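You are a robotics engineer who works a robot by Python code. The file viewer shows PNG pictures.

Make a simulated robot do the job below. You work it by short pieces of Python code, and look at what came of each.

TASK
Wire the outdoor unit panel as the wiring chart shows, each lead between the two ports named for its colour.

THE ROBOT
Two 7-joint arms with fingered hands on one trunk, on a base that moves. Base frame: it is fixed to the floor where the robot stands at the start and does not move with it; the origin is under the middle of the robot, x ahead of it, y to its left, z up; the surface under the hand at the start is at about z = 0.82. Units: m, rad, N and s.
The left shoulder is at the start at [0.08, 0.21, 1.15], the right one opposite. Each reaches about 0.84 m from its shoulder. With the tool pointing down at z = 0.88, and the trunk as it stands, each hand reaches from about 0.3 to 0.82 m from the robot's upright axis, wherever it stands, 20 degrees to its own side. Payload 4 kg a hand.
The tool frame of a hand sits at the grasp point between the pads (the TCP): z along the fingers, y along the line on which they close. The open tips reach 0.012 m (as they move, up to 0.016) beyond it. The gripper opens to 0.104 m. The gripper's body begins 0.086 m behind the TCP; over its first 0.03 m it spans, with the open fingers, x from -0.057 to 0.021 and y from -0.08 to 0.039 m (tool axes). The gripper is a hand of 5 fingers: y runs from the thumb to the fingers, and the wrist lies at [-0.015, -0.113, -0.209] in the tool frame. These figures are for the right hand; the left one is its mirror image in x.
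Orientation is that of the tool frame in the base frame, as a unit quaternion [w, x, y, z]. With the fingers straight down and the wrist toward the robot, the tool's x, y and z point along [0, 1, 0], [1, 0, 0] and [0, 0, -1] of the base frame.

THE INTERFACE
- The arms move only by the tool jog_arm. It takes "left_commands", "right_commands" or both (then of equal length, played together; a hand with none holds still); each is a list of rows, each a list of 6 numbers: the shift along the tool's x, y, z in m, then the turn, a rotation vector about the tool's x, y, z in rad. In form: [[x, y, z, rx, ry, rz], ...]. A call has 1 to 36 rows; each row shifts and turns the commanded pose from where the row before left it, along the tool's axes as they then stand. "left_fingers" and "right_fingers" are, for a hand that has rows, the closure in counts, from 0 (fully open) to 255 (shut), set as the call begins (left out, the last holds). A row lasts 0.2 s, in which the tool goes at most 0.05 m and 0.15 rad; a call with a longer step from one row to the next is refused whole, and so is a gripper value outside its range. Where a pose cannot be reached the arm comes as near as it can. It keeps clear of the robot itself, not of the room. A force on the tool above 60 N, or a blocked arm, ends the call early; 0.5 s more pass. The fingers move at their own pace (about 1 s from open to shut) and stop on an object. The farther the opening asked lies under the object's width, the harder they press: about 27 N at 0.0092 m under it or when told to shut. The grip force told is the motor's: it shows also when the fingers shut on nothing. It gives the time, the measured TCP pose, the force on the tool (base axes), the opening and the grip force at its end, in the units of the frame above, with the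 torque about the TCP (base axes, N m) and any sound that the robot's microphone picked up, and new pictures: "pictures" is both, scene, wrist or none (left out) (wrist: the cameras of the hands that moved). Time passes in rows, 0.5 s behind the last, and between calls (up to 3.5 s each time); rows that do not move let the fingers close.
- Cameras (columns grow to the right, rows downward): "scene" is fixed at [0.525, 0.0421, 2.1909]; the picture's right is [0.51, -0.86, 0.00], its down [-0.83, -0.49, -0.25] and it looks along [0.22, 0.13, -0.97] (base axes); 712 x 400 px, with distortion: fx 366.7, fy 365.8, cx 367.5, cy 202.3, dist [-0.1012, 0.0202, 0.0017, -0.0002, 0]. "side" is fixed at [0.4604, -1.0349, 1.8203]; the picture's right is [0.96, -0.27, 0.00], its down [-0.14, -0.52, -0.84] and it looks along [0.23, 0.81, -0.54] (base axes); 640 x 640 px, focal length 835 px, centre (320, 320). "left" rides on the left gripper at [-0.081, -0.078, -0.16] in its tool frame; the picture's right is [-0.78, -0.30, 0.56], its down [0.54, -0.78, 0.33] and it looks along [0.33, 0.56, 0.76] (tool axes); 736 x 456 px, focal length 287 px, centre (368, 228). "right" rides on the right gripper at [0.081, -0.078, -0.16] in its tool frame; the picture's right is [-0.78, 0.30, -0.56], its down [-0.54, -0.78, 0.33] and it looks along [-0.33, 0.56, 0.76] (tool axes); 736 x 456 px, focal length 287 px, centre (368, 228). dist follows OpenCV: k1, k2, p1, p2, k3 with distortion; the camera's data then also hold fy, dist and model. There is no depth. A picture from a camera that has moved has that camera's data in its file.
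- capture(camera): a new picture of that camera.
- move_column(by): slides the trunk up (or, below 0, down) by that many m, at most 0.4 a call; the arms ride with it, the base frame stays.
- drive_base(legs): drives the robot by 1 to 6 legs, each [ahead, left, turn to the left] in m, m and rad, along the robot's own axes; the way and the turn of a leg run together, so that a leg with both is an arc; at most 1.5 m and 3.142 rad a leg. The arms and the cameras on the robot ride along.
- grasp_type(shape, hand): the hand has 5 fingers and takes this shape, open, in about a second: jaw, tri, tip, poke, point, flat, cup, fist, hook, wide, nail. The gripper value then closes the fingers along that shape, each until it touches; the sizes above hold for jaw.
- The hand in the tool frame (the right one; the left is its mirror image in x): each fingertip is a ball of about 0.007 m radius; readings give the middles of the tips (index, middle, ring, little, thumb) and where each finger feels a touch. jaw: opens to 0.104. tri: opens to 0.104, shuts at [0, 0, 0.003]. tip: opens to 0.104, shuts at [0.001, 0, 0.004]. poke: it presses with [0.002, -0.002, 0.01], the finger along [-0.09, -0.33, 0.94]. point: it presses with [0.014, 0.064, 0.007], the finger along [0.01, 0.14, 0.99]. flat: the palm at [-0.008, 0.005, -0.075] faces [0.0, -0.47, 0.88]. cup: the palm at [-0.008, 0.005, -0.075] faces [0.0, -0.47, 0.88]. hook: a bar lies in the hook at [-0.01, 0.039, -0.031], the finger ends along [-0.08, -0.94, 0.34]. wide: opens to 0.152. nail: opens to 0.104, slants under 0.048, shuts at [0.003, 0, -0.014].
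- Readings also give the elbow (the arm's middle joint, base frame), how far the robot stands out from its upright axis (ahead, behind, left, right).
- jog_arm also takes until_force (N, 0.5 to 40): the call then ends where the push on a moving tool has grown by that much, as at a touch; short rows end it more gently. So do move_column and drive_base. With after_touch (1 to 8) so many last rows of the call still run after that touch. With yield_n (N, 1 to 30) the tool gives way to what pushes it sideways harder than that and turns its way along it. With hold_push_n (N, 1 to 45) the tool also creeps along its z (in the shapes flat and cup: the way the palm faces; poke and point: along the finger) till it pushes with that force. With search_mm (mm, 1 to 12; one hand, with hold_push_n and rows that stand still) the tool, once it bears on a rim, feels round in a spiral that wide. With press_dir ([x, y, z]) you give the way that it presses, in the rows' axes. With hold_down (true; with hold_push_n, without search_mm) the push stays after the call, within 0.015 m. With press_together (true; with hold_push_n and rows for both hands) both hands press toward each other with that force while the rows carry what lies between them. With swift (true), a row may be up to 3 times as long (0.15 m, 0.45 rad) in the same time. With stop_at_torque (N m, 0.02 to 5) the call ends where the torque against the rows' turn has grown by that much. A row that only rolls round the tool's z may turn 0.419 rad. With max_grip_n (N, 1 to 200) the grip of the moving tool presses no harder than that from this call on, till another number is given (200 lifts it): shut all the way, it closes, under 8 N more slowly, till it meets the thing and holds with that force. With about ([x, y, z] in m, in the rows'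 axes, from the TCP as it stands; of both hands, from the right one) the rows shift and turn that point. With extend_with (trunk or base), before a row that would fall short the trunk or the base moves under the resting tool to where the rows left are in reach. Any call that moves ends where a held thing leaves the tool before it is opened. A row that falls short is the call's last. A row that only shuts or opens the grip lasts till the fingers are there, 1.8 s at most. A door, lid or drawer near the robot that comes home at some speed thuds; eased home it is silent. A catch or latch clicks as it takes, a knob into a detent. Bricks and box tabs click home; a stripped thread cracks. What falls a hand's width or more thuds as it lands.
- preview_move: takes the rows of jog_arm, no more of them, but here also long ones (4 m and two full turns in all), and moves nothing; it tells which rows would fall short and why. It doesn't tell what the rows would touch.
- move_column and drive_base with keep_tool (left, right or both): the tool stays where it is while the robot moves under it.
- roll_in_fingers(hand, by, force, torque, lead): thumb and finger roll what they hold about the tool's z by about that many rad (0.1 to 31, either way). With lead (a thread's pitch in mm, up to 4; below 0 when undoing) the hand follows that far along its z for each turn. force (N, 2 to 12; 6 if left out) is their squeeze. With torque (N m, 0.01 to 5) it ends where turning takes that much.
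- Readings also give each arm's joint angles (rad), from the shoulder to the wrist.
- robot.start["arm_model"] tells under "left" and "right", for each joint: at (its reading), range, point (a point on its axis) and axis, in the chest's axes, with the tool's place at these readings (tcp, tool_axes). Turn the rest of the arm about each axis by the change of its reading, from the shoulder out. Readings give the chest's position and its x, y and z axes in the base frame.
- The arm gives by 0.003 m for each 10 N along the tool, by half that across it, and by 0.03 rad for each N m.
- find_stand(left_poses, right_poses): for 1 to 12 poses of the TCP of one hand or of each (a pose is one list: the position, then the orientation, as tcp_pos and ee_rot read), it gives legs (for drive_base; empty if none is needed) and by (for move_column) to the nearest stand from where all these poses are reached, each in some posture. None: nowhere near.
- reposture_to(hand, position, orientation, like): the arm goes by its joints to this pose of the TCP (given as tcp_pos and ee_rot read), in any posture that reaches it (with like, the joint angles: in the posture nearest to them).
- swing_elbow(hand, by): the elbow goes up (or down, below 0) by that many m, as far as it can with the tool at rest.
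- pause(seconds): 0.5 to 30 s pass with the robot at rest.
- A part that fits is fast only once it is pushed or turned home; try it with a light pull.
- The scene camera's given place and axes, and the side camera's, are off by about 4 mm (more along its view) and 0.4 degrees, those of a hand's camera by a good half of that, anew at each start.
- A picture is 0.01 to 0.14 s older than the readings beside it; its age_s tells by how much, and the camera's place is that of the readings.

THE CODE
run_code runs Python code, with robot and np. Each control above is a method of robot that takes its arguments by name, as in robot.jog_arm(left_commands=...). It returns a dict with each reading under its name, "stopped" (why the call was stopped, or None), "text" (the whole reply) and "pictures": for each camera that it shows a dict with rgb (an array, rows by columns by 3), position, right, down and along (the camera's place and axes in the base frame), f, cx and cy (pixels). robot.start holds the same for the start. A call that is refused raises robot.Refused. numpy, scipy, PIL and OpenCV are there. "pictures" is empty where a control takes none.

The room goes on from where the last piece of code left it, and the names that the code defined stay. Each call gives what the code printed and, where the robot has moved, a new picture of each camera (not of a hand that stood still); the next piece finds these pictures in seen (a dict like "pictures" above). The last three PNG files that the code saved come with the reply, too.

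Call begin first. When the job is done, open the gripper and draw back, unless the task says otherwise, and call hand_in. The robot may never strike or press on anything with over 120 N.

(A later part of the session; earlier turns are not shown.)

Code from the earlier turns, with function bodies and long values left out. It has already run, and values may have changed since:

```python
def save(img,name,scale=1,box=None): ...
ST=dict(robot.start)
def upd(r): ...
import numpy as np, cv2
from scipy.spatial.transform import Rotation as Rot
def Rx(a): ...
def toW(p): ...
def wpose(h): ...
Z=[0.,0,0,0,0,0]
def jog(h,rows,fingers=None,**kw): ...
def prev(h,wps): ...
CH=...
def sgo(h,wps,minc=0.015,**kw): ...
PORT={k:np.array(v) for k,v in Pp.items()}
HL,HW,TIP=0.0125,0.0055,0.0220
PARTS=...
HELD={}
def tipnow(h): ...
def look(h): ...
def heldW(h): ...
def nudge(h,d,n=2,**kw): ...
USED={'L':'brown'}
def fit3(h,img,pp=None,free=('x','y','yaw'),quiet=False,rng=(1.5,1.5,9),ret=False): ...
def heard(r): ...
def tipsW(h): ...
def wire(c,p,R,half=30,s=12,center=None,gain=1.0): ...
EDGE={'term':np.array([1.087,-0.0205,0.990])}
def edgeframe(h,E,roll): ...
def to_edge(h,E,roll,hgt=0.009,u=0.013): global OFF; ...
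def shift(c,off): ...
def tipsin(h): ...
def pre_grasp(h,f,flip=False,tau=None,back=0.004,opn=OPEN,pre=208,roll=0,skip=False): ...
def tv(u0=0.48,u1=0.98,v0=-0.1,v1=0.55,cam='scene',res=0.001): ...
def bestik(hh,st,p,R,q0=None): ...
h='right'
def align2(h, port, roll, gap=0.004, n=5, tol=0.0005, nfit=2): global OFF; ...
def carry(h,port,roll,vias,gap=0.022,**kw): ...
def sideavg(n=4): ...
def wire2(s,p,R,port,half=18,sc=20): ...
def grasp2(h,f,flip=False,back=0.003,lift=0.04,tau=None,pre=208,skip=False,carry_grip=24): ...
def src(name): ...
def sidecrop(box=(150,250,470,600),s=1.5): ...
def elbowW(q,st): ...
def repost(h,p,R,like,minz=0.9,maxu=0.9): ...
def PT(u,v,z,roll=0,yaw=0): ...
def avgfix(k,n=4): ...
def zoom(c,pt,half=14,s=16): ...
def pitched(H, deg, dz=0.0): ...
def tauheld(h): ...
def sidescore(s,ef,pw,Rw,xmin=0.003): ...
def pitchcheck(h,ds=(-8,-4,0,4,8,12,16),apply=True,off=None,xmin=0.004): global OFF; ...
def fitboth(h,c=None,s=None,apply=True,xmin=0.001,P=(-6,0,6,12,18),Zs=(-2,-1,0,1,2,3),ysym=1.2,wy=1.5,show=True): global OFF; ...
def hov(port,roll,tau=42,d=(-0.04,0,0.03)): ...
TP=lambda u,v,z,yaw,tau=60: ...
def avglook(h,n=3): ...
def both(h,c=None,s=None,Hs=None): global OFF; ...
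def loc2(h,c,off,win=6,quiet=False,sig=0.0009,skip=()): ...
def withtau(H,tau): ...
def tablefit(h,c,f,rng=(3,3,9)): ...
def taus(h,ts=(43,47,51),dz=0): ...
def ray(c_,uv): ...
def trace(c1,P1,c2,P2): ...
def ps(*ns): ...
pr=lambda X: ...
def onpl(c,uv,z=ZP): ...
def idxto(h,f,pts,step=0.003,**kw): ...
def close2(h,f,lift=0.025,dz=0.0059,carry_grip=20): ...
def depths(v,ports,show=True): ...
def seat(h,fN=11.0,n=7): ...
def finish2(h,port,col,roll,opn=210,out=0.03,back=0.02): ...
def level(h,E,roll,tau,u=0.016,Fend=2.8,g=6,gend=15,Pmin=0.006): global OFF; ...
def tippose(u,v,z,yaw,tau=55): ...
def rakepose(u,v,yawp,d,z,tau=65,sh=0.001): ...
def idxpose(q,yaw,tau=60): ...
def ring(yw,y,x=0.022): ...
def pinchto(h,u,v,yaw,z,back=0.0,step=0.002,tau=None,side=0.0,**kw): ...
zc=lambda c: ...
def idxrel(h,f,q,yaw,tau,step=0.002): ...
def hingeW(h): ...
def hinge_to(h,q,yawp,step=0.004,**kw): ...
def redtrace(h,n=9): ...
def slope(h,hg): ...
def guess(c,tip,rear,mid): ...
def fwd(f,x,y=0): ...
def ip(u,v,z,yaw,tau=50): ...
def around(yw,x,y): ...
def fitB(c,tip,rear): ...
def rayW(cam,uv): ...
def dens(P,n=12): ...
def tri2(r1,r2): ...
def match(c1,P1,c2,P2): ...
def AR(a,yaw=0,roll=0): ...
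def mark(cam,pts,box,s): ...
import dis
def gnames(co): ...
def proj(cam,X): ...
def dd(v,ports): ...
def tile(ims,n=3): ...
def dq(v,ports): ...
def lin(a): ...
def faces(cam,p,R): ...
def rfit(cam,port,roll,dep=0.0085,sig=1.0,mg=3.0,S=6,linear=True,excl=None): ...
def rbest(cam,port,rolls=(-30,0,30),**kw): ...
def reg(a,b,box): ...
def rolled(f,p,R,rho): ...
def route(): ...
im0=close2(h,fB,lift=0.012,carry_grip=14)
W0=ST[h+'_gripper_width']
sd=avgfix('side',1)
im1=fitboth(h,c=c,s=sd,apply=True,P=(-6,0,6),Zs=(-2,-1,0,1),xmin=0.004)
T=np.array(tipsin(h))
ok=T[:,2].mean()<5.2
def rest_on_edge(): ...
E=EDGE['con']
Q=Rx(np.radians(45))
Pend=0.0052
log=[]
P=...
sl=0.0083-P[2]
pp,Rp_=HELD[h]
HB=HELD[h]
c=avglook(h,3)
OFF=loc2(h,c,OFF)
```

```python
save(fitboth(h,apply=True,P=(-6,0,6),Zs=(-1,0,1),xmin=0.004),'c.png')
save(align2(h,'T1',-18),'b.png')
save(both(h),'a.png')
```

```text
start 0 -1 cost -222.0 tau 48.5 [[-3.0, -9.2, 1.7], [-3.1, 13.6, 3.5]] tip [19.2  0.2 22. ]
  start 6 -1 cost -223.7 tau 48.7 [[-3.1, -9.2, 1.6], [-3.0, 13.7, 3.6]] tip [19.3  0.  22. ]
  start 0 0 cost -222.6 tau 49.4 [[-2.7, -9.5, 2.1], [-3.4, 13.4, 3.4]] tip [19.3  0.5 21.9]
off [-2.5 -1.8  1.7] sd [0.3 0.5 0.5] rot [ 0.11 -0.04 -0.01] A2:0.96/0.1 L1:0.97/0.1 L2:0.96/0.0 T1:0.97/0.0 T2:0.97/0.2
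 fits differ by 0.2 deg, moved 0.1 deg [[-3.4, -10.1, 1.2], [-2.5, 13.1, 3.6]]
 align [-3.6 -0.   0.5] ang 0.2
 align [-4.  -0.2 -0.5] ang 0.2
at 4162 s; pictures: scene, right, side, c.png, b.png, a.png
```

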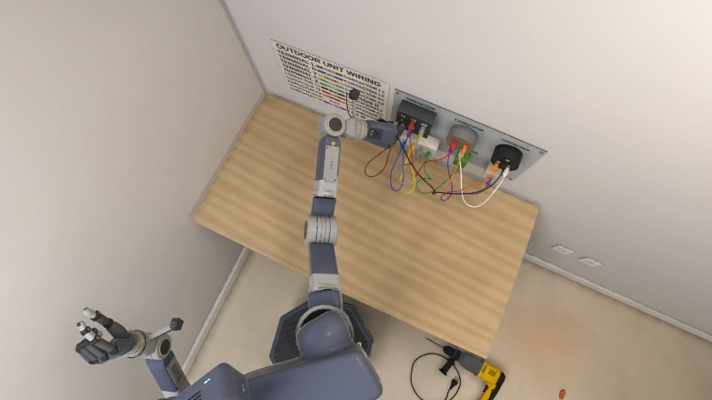

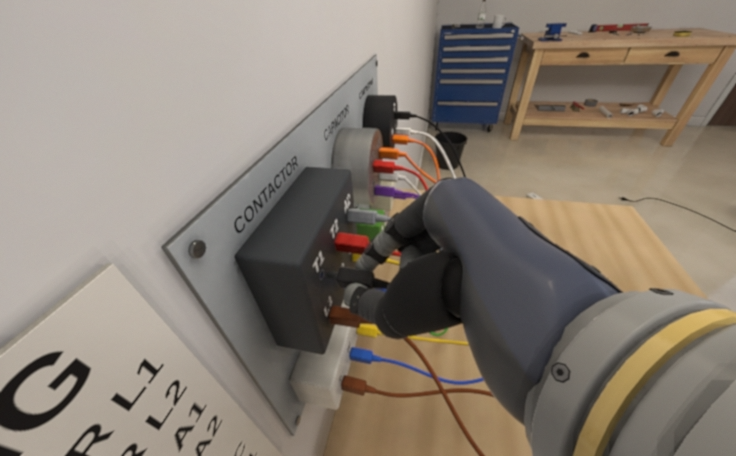

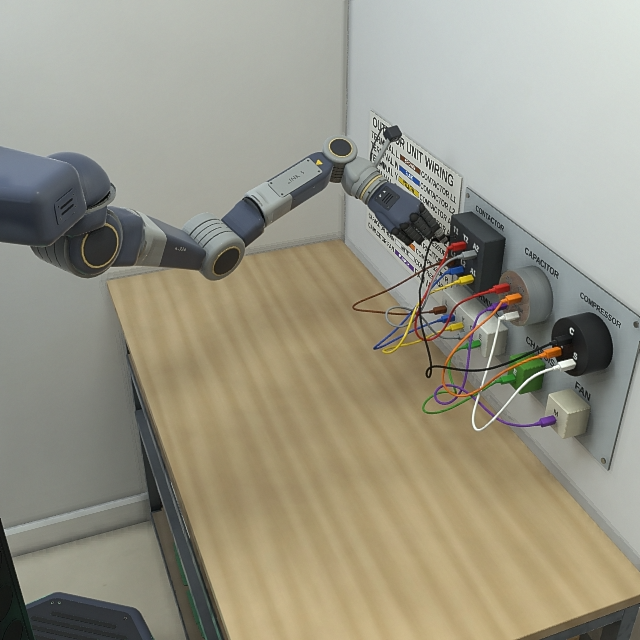

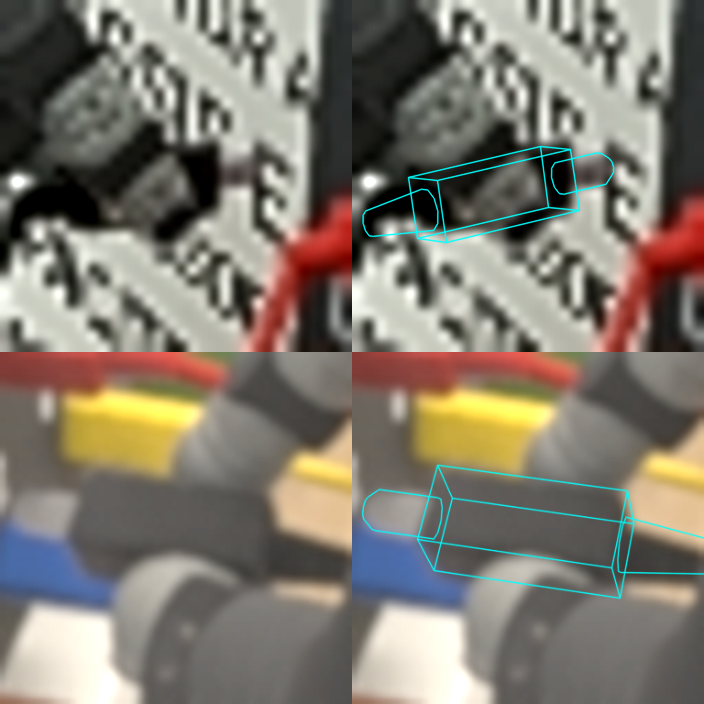

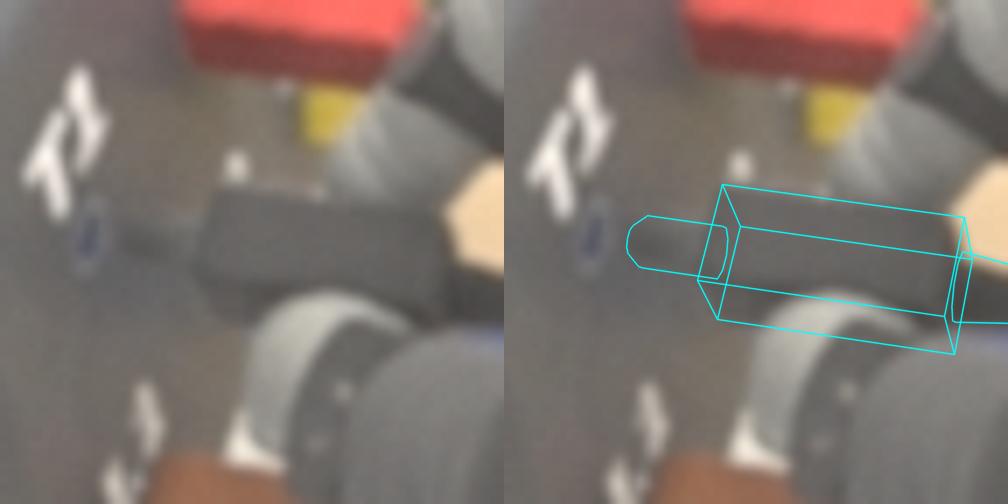

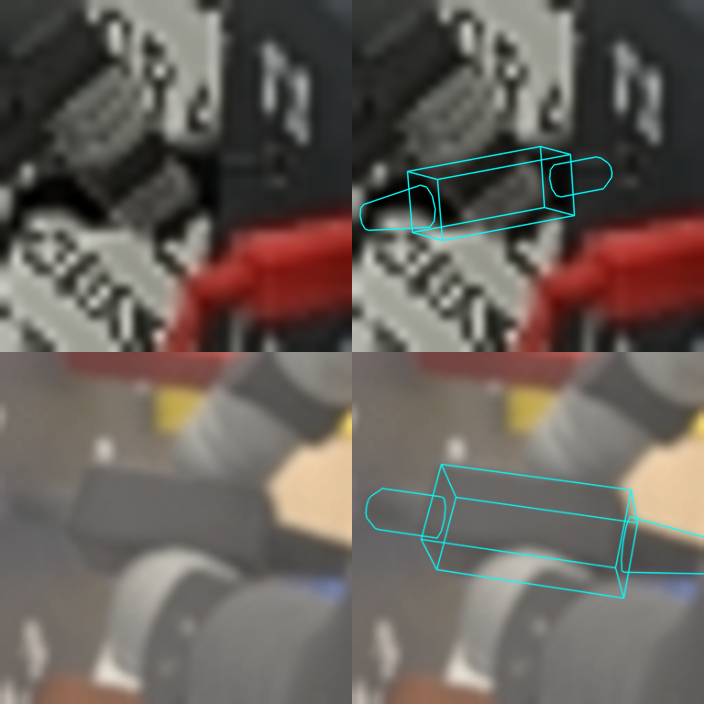

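```python
def stretch(cam,ctr,half,s,lo,hi,Hs=(),off=np.zeros(3)):
    q=proj(cam,ctr); x0,y0=(q-half).round().astype(int); I=cam['rgb'][y0:y0+2*half,x0:x0+2*half].astype(np.float32)
    I=cv2.resize(I,None,fx=s,fy=s,interpolation=cv2.INTER_CUBIC); I=np.clip((I-lo)/(hi-lo),0,1)**0.9*255; I=I.astype(np.uint8); J=I.copy()
    f=lambda X:tuple(((proj(cam,X)-[x0,y0]+0.5)*s).astype(int).tolist())
    for (pw,Rw),col in zip(Hs,[(0,255,255),(255,0,255)]):
        for P_ in PARTS[:2] if False else PARTS:
            hq=((cv2.convexHull(proj(cam,P_@Rw.T+pw-off).astype(np.float32))[:,0]-[x0,y0]+0.5)*s).astype(np.int32); cv2.polylines(J,[hq],True,col,1)
    t=np.linspace(0,6.3,20); Pp=PORT['T1']+OFF-off
    cv2.polylines(J,[np.array([f(Pp+0.003*np.array([0,np.cos(a),np.sin(a)])) for a in t],np.int32)],True,(255,255,0),1)
    return np.hstack([I,J])
c=avglook(h,5); OFF=loc2(h,c,OFF,quiet=True); sd=avgfix('side',8); p,R=c['pose']
Hs=[(p+R@H[0],R@H[1]) for H in (HELD[h],HB)]
print([((pw+Rw[:,0]*TIP-PORT['T1']-OFF)*1000).round(1) for pw,Rw in Hs])
save(stretch(sd,PORT['T1']-[0.012,0,0],14,20,10,80,Hs,OFF),'a.png'); save(stretch(c,PORT['T1']+OFF-[0.016,0,0],35,8,25,85,Hs),'b.png')
```

```text
[array([-3.9, -0.3, -0.6]), array([-4.5,  0.8, -0.7])]
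at 4164 s; pictures: scene, side, a.png, b.png
```

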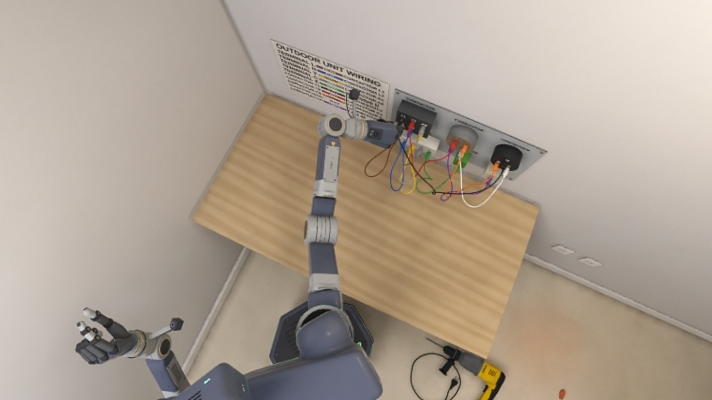

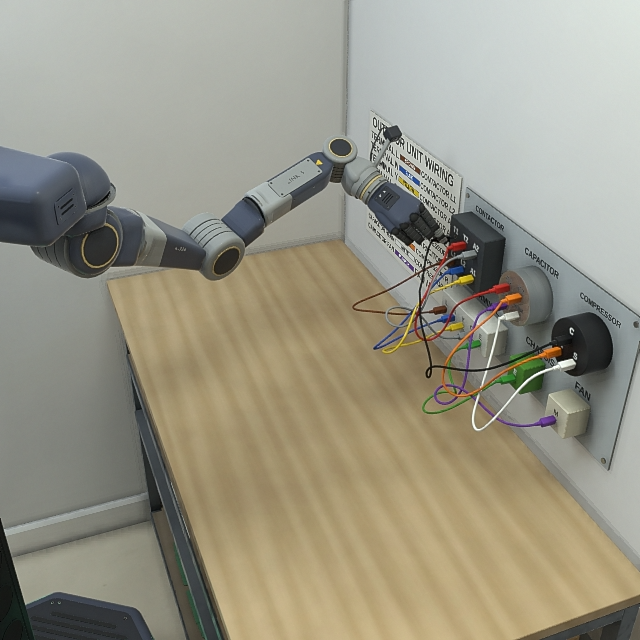

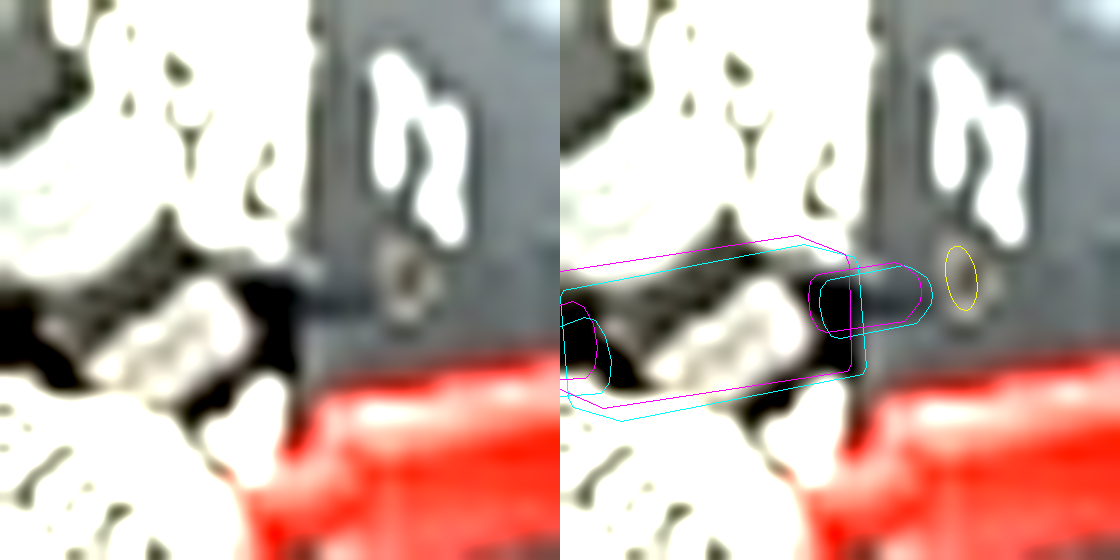

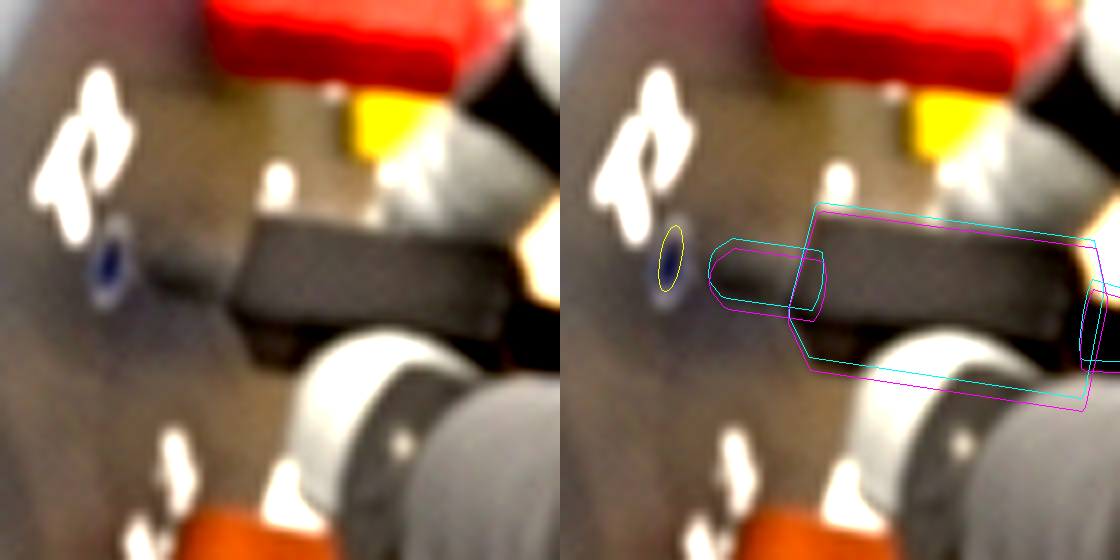

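```python
Hm=((HELD[h][0]+HB[0])/2,Rot.from_matrix(np.array([HELD[h][1],HB[1]])).mean().as_matrix()); HELD[h]=Hm
ps('edgefun')
xs=np.arange(256); LUT=np.interp(xs,[0,20,85,255],[0,5,190,255]).astype(np.uint8)
for k in range(3):
    c1=look(h)
    for nm,im in (('raw',c1['rgb']),('lut',LUT[c1['rgb']])):
        print(nm,end=' '); fit3(h,im,Hm)
print([ (i.argrepr) for i in dis.get_instructions(push8) if i.opname=='LOAD_GLOBAL'][:80])
```

```text
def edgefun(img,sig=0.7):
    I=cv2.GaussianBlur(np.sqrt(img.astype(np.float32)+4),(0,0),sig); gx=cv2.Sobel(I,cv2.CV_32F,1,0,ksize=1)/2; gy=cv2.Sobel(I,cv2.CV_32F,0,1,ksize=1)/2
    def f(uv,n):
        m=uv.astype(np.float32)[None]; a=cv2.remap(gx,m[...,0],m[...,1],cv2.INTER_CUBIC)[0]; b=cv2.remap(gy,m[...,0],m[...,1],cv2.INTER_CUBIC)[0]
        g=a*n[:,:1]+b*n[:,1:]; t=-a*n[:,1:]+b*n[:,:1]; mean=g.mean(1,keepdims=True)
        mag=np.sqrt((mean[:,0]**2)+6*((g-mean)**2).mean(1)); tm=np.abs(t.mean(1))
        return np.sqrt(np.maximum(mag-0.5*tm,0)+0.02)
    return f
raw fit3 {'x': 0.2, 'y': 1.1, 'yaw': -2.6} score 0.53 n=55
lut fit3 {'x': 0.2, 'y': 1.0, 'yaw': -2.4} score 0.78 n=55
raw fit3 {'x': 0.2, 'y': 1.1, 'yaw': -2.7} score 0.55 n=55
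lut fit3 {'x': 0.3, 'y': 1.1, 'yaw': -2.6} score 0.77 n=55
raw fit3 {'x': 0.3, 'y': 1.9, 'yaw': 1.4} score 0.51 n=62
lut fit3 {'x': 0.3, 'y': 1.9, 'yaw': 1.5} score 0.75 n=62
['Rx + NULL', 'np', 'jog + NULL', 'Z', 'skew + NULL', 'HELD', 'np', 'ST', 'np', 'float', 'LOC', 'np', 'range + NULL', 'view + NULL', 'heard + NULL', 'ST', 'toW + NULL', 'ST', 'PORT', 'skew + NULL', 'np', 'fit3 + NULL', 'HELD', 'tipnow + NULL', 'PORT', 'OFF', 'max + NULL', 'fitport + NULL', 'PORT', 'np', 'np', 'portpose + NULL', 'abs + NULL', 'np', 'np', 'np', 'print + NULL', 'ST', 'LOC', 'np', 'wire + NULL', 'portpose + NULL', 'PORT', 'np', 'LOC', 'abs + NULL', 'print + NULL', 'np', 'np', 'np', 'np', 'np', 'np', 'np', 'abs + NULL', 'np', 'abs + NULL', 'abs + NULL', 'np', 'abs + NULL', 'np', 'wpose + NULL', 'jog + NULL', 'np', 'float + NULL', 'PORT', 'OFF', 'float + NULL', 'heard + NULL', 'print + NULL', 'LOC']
at 4166 s; pictures: scene, side
```

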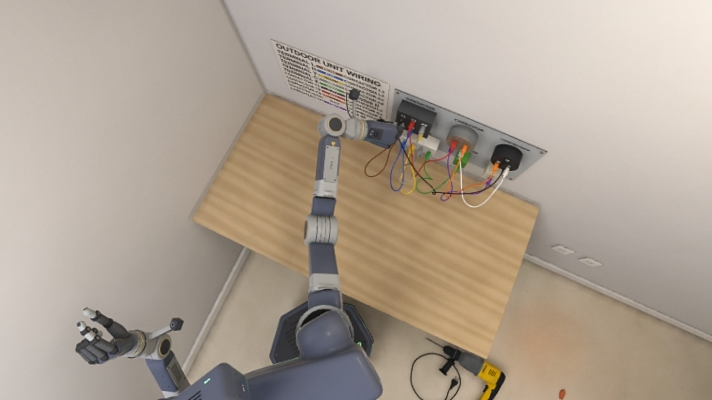

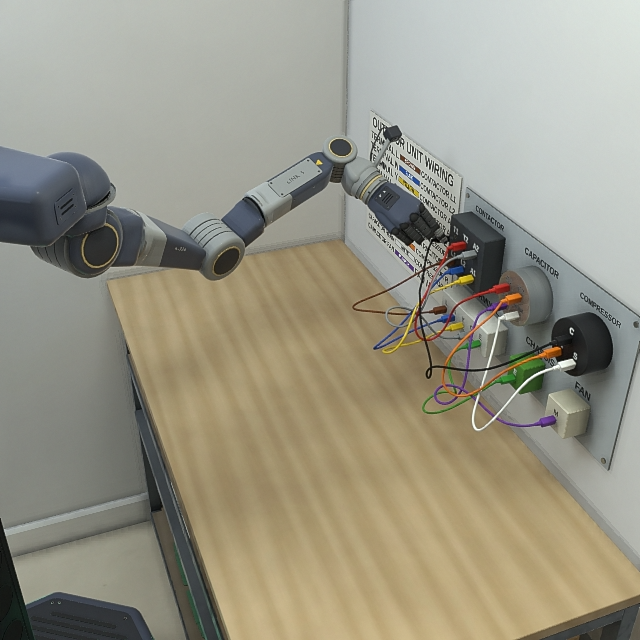

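```python
def mpush(fstop,n=12,step=0.0012,tgt=(0,0)):
    global OFF
    for i in range(n):
        c=look(h); OFF=loc2(h,c,OFF,quiet=True,win=4); r=upd(robot.pause(seconds=0.5)); F=toW(ST[h+'_mean force']); t,a=tipnow(h); d=t-PORT['T1']-OFF
        T=((tipsW(h)[[0,4]]-OFF-PORT['T1'])@Rx(np.radians(-18))*1000)
        print('tip',(d*1000).round(1),'F',F.round(1),'tips',T.round(1).tolist(),'g%.0f'%ST[h+'_gripper_force'],heard(r))
        if -F[0]>fstop or heard(r): break
        lat=-0.6*(d[1:]-np.array(tgt)) if d[0]<0 else -0.25*(d[1:]-np.array(tgt))+np.clip(F[1:]*0.0003,-0.0005,0.0005)
        p,R=wpose(h); r=jog(h,[np.r_[R.T@np.r_[step,lat],0,0,0].tolist(),Z])
        if heard(r): print('heard',heard(r)); break
    c=avglook(h,3); OFF=loc2(h,c,OFF,quiet=True); p,R=c['pose']; Hs=[(p+R@HELD[h][0],R@HELD[h][1])]
    save(stretch(c,PORT['T1']+OFF-[0.016,0,0],35,8,20,95,Hs),'b.png'); save(stretch(avgfix('side',4),PORT['T1']-[0.012,0,0],16,17,5,110,Hs,OFF),'a.png')
nudge(h,[0,0,0.0006],2)
mpush(4.0)
```

```text
tip [-4.2  0.2 -0.6] F [-0.3  0.7  0.3] tips [[-29.2, -8.1, 1.0], [-29.3, 13.4, 2.0]] g6 []
tip [-3.4  0.1  0. ] F [-0.2 -0.4  0.1] tips [[-28.3, -8.3, 1.2], [-27.9, 13.3, 2.8]] g6 []
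tip [-2.6  0.4  1.4] F [0.3 0.3 0.1] tips [[-27.4, -8.5, 2.6], [-27.0, 13.1, 4.2]] g5 []
tip [-1.1 -0.3 -1. ] F [ 0.2  0.2 -0.4] tips [[-25.9, -8.4, 0.1], [-25.5, 13.2, 1.7]] g6 []
tip [ 0.4  0.  -0.3] F [-1.   0.   0.1] tips [[-25.7, -9.6, 0.4], [-24.7, 13.0, 2.0]] g5 []
tip [1.3 0.5 0.4] F [-1.4 -0.5 -0.1] tips [[-24.8, -9.3, 1.2], [-23.9, 13.3, 2.8]] g5 []
tip [1.8 0.7 0.4] F [-2.5  0.1  0. ] tips [[-24.2, -9.1, 1.2], [-23.6, 13.9, 3.4]] g8 []
tip [ 2.5 -0.6  0.4] F [-2.4  0.3  0. ] tips [[-22.9, -8.8, 0.7], [-23.6, 11.8, 2.8]] g12 []
tip [ 3.2 -0.2  1. ] F [-4.2  0.1  0.3] tips [[-23.4, -10.7, 1.8], [-22.8, 12.0, 3.5]] g12 []
at 4182 s; pictures: scene, right, side, b.png, a.png
```

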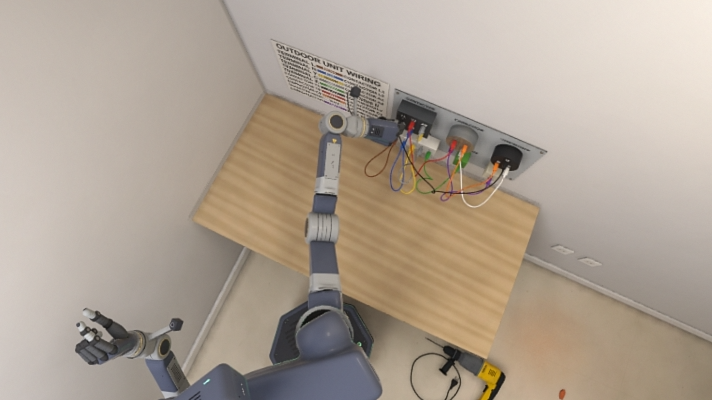

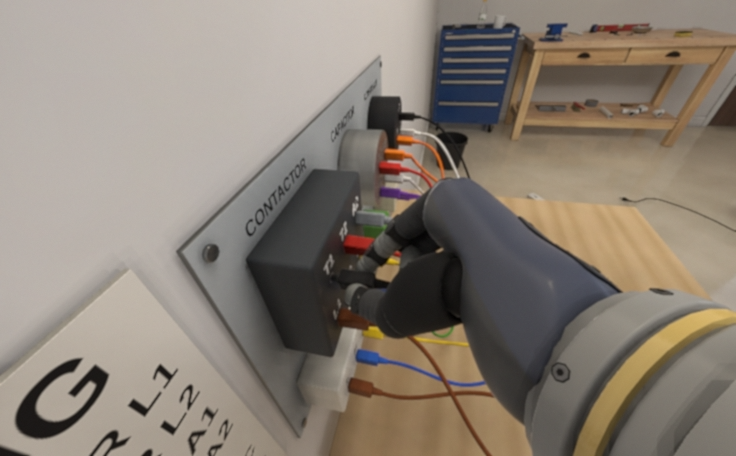

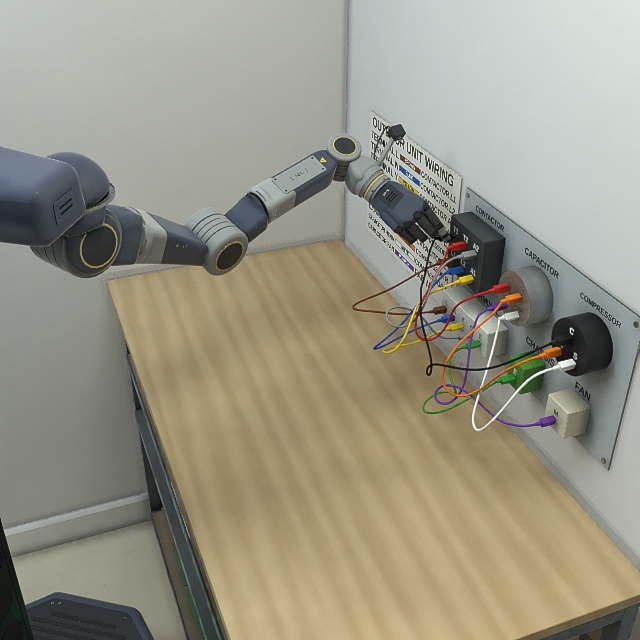

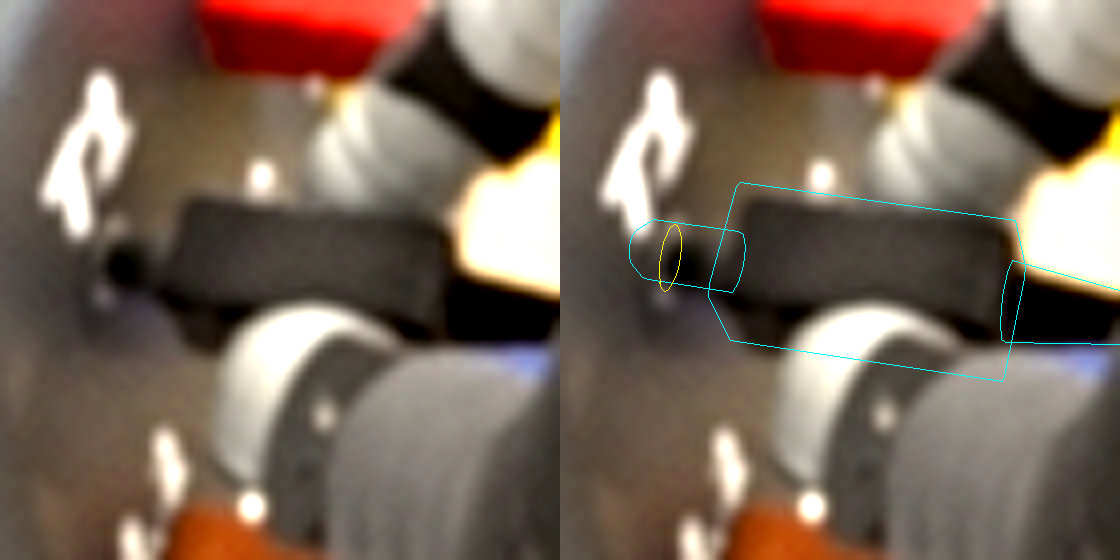

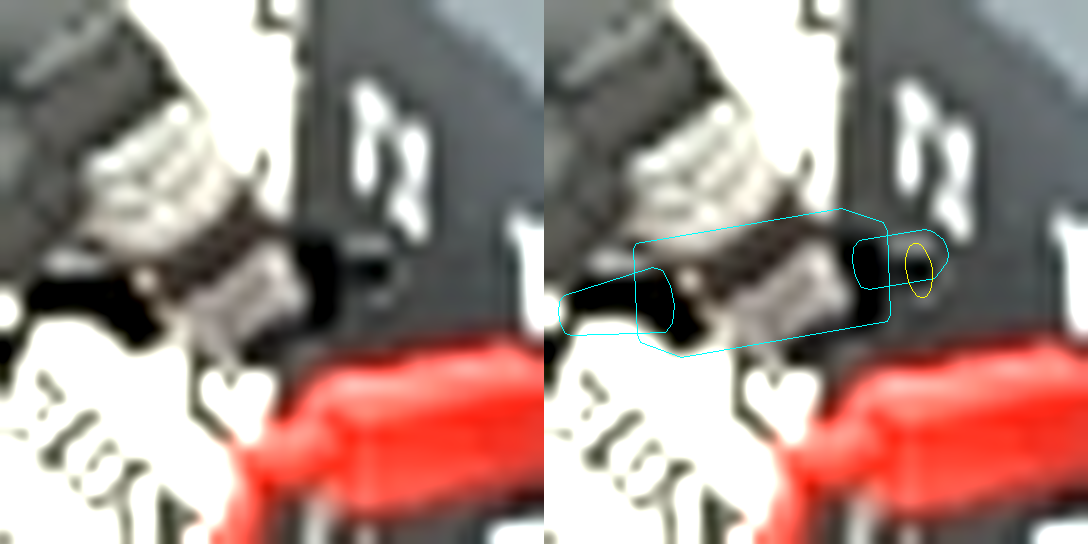

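```python
nudge(h,[0,0.0002,-0.0009],2)
mpush(7.5,n=8,step=0.0011,tgt=(0.0002,-0.0004))
```

```text
tip [3.  0.6 1.4] F [-4.3  1.3 -0.2] tips [[-22.2, -8.3, 2.0], [-20.8, 12.6, 4.0]] g12 []
tip [3.8 0.8 0.2] F [-5.3  0.6 -0.2] tips [[-21.4, -7.6, 0.9], [-20.0, 13.2, 2.9]] g12 []
tip [4.1 1.  0.8] F [-6.1 -0.5 -0.1] tips [[-21.3, -8.6, 1.3], [-21.2, 13.6, 4.5]] g12 []
tip [ 4.9 -0.   0.5] F [-6.7  0.   0.4] tips [[-20.5, -9.5, 0.8], [-20.4, 12.8, 3.9]] g12 []
tip [ 5.4 -0.2 -0.1] F [-8.4  0.5  0.5] tips [[-20.0, -9.5, 0.2], [-19.9, 12.8, 3.3]] g12 []
at 4192 s; pictures: scene, side, b.png, a.png
```

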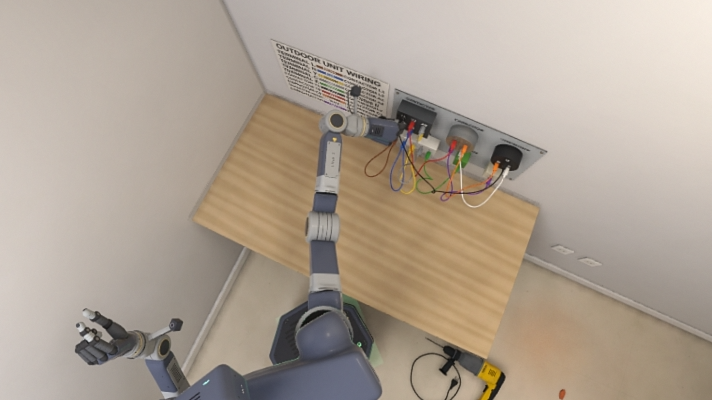

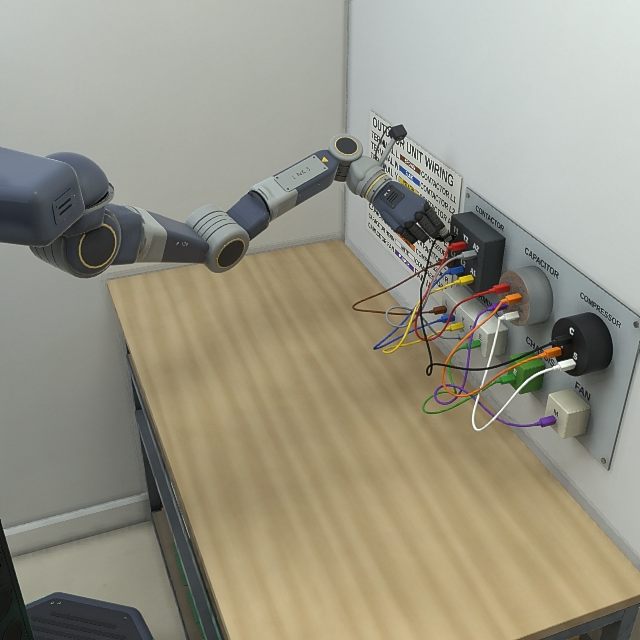

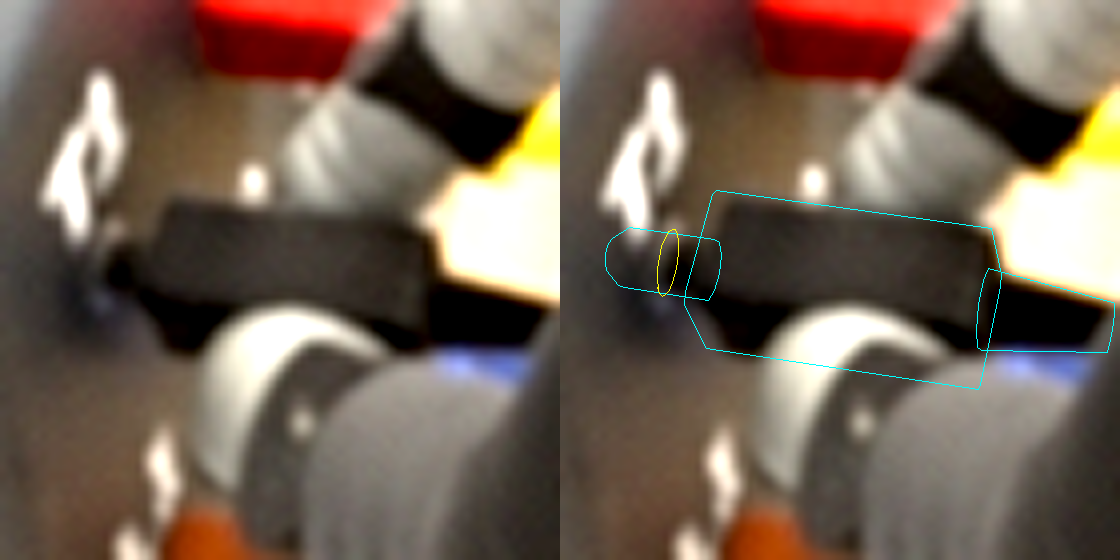

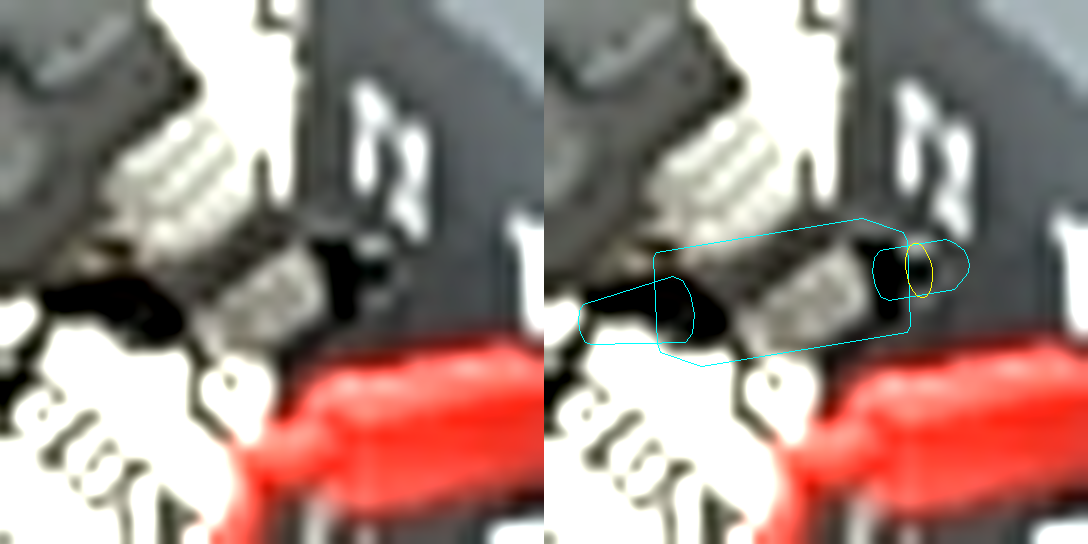

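```python
mpush(13.5,n=8,step=0.0011,tgt=(0.0001,-0.0005))
```

```text
tip [5.4 0.2 0. ] F [-7.8 -0.1  0.3] tips [[-20.0, -9.1, 0.5], [-20.1, 11.3, 4.5]] g12 []
tip [ 6.2 -0.2 -1. ] F [-9.7  0.1  0.5] tips [[-19.2, -9.0, -0.6], [-19.2, 11.3, 3.4]] g12 []
tip [6.4 0.6 0.7] F [-11.2   0.3  -0. ] tips [[-19.0, -8.9, 1.3], [-18.1, 10.9, 3.4]] g12 []
tip [6.6 1.  0.7] F [-12.    0.    0.8] tips [[-18.8, -8.5, 1.3], [-18.1, 12.5, 3.7]] g12 []
tip [ 8.   0.1 -0.2] F [-12.7  -0.5   0.3] tips [[-17.3, -9.1, 0.2], [-17.6, 12.0, 3.6]] g12 []
heard ['heard: snap']
at 4201 s; pictures: scene, right, side, b.png, a.png
```

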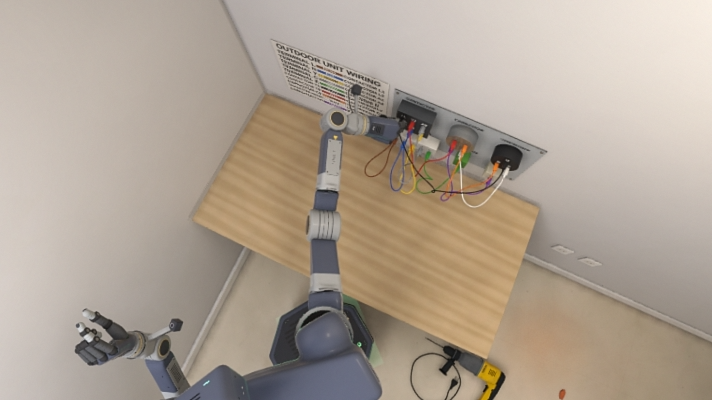

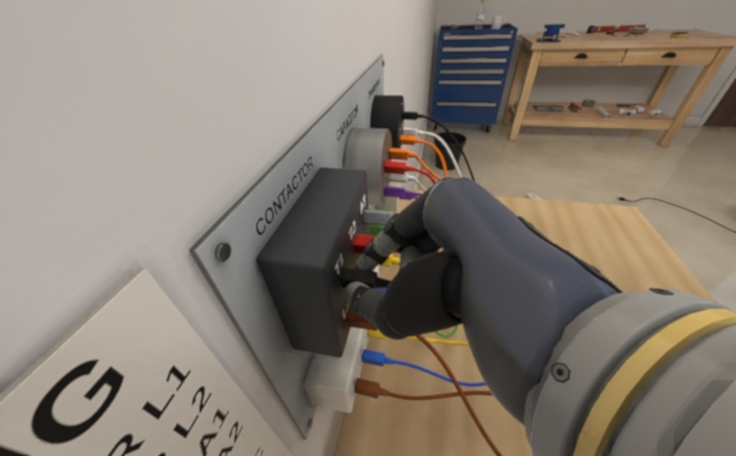

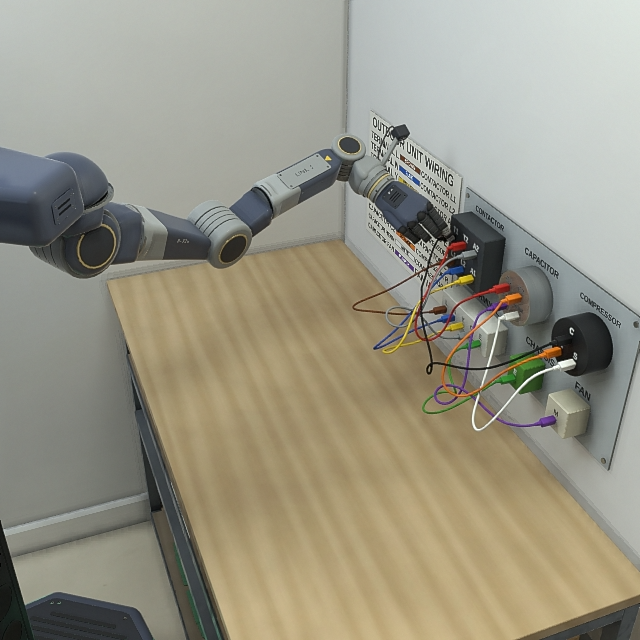

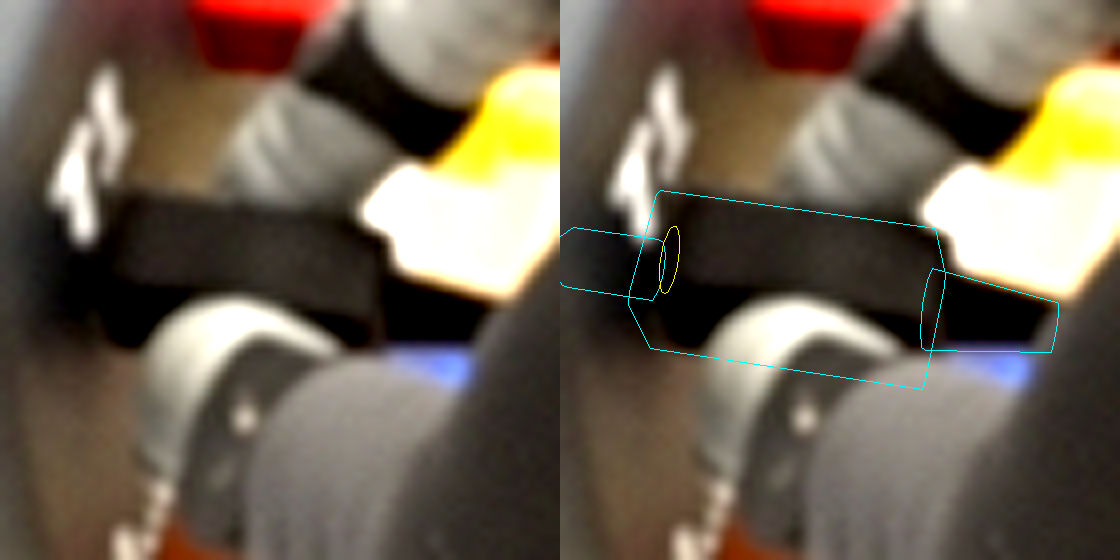

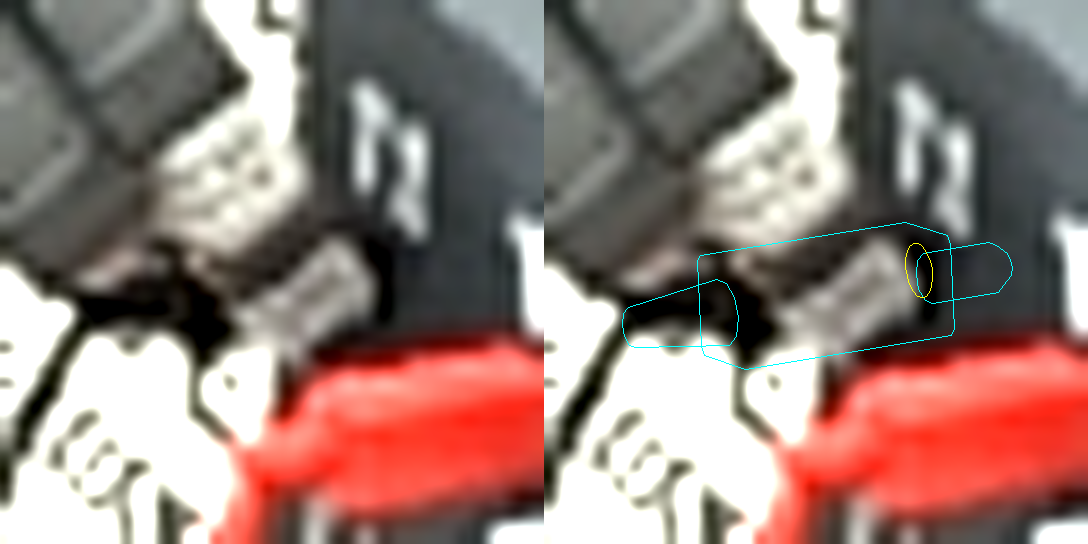

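```python
out=finish2(h,'T1','black',-18,opn=212)
if isinstance(out,np.ndarray): save(out,'a.png')
print(len(USED),ST[h+'_joint angles'])
```

```text
seat F [-10.9  -0.7  -0.5]
 pull F [ 3.8 -0.   0.7] moved -1.5
 reseat F [-11.3  -0.8  -0.4] pinch [-14.3   1.    1.3]
fitport dep 9.2 yaw -2.1 pitch -1.7 roll -13.5 lat 0.0,-0.0 rear n -2.7 r -0.0 score 33
20 [0.403, 1.22, 0.312, 0.675, -1.4, -1.541, 2.051]
at 4224 s; pictures: scene, right, side, a.png
```

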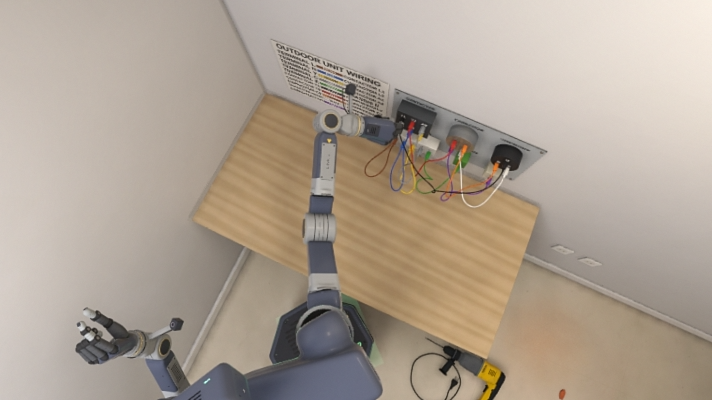

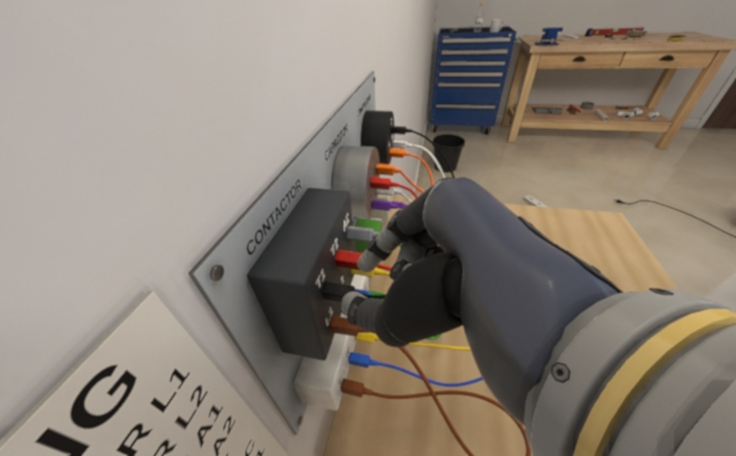

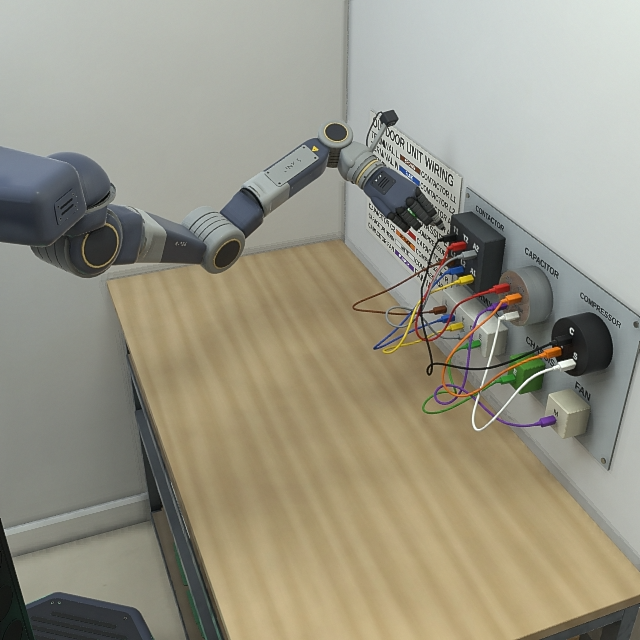

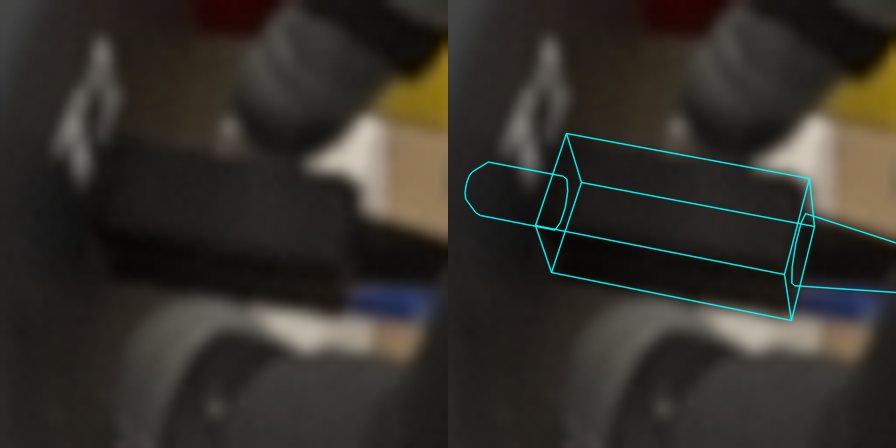

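```python
p,R=wpose(h)
sgo(h,[(p+[-0.04,0.01,0.03],R),TP(0.90,0.12,1.20,0,45),TP(0.82,0.12,1.14,25,45)],step=0.02,rstep=0.08,minc=0.005,quiet=True)
print(ST[h+'_joint angles'],toW(ST[h+'_elbow']).round(2))
w=[(np.array([0.86,0.16,1.14]),AR(45,yaw=15))]
t=prev(h,w)['text'].split('\n')[0]; print(t)
if t.startswith('every'): sgo(h,w,step=0.02,rstep=0.08,minc=0.005,quiet=True)
c=avglook(h,3); save(c['rgb'],'a.png',3,(0,0,480,456)); print(CH,ST[h+'_joint angles'])
```

```text
[0.04, 0.532, 0.506, 2.182, -0.843, -1.667, 1.243] [0.49 0.16 1.01]
every row is in reach
{'brown': ('L', 'L1'), 'blue': ('N', 'L2'), 'yellow': ('Y', 'A1'), 'grey': ('C', 'A2'), 'green': ('E', 'chE'), 'black': ('T1', 'cC'), 'red': ('T2', 'C1'), 'orange': ('C2', 'cR'), 'white': ('HERM', 'cS'), 'purple': ('FAN', 'M')} [0.386, 0.209, 0.419, 2.166, 0.094, -0.935, -0.157]
at 4233 s; pictures: scene, right, side, a.png
```

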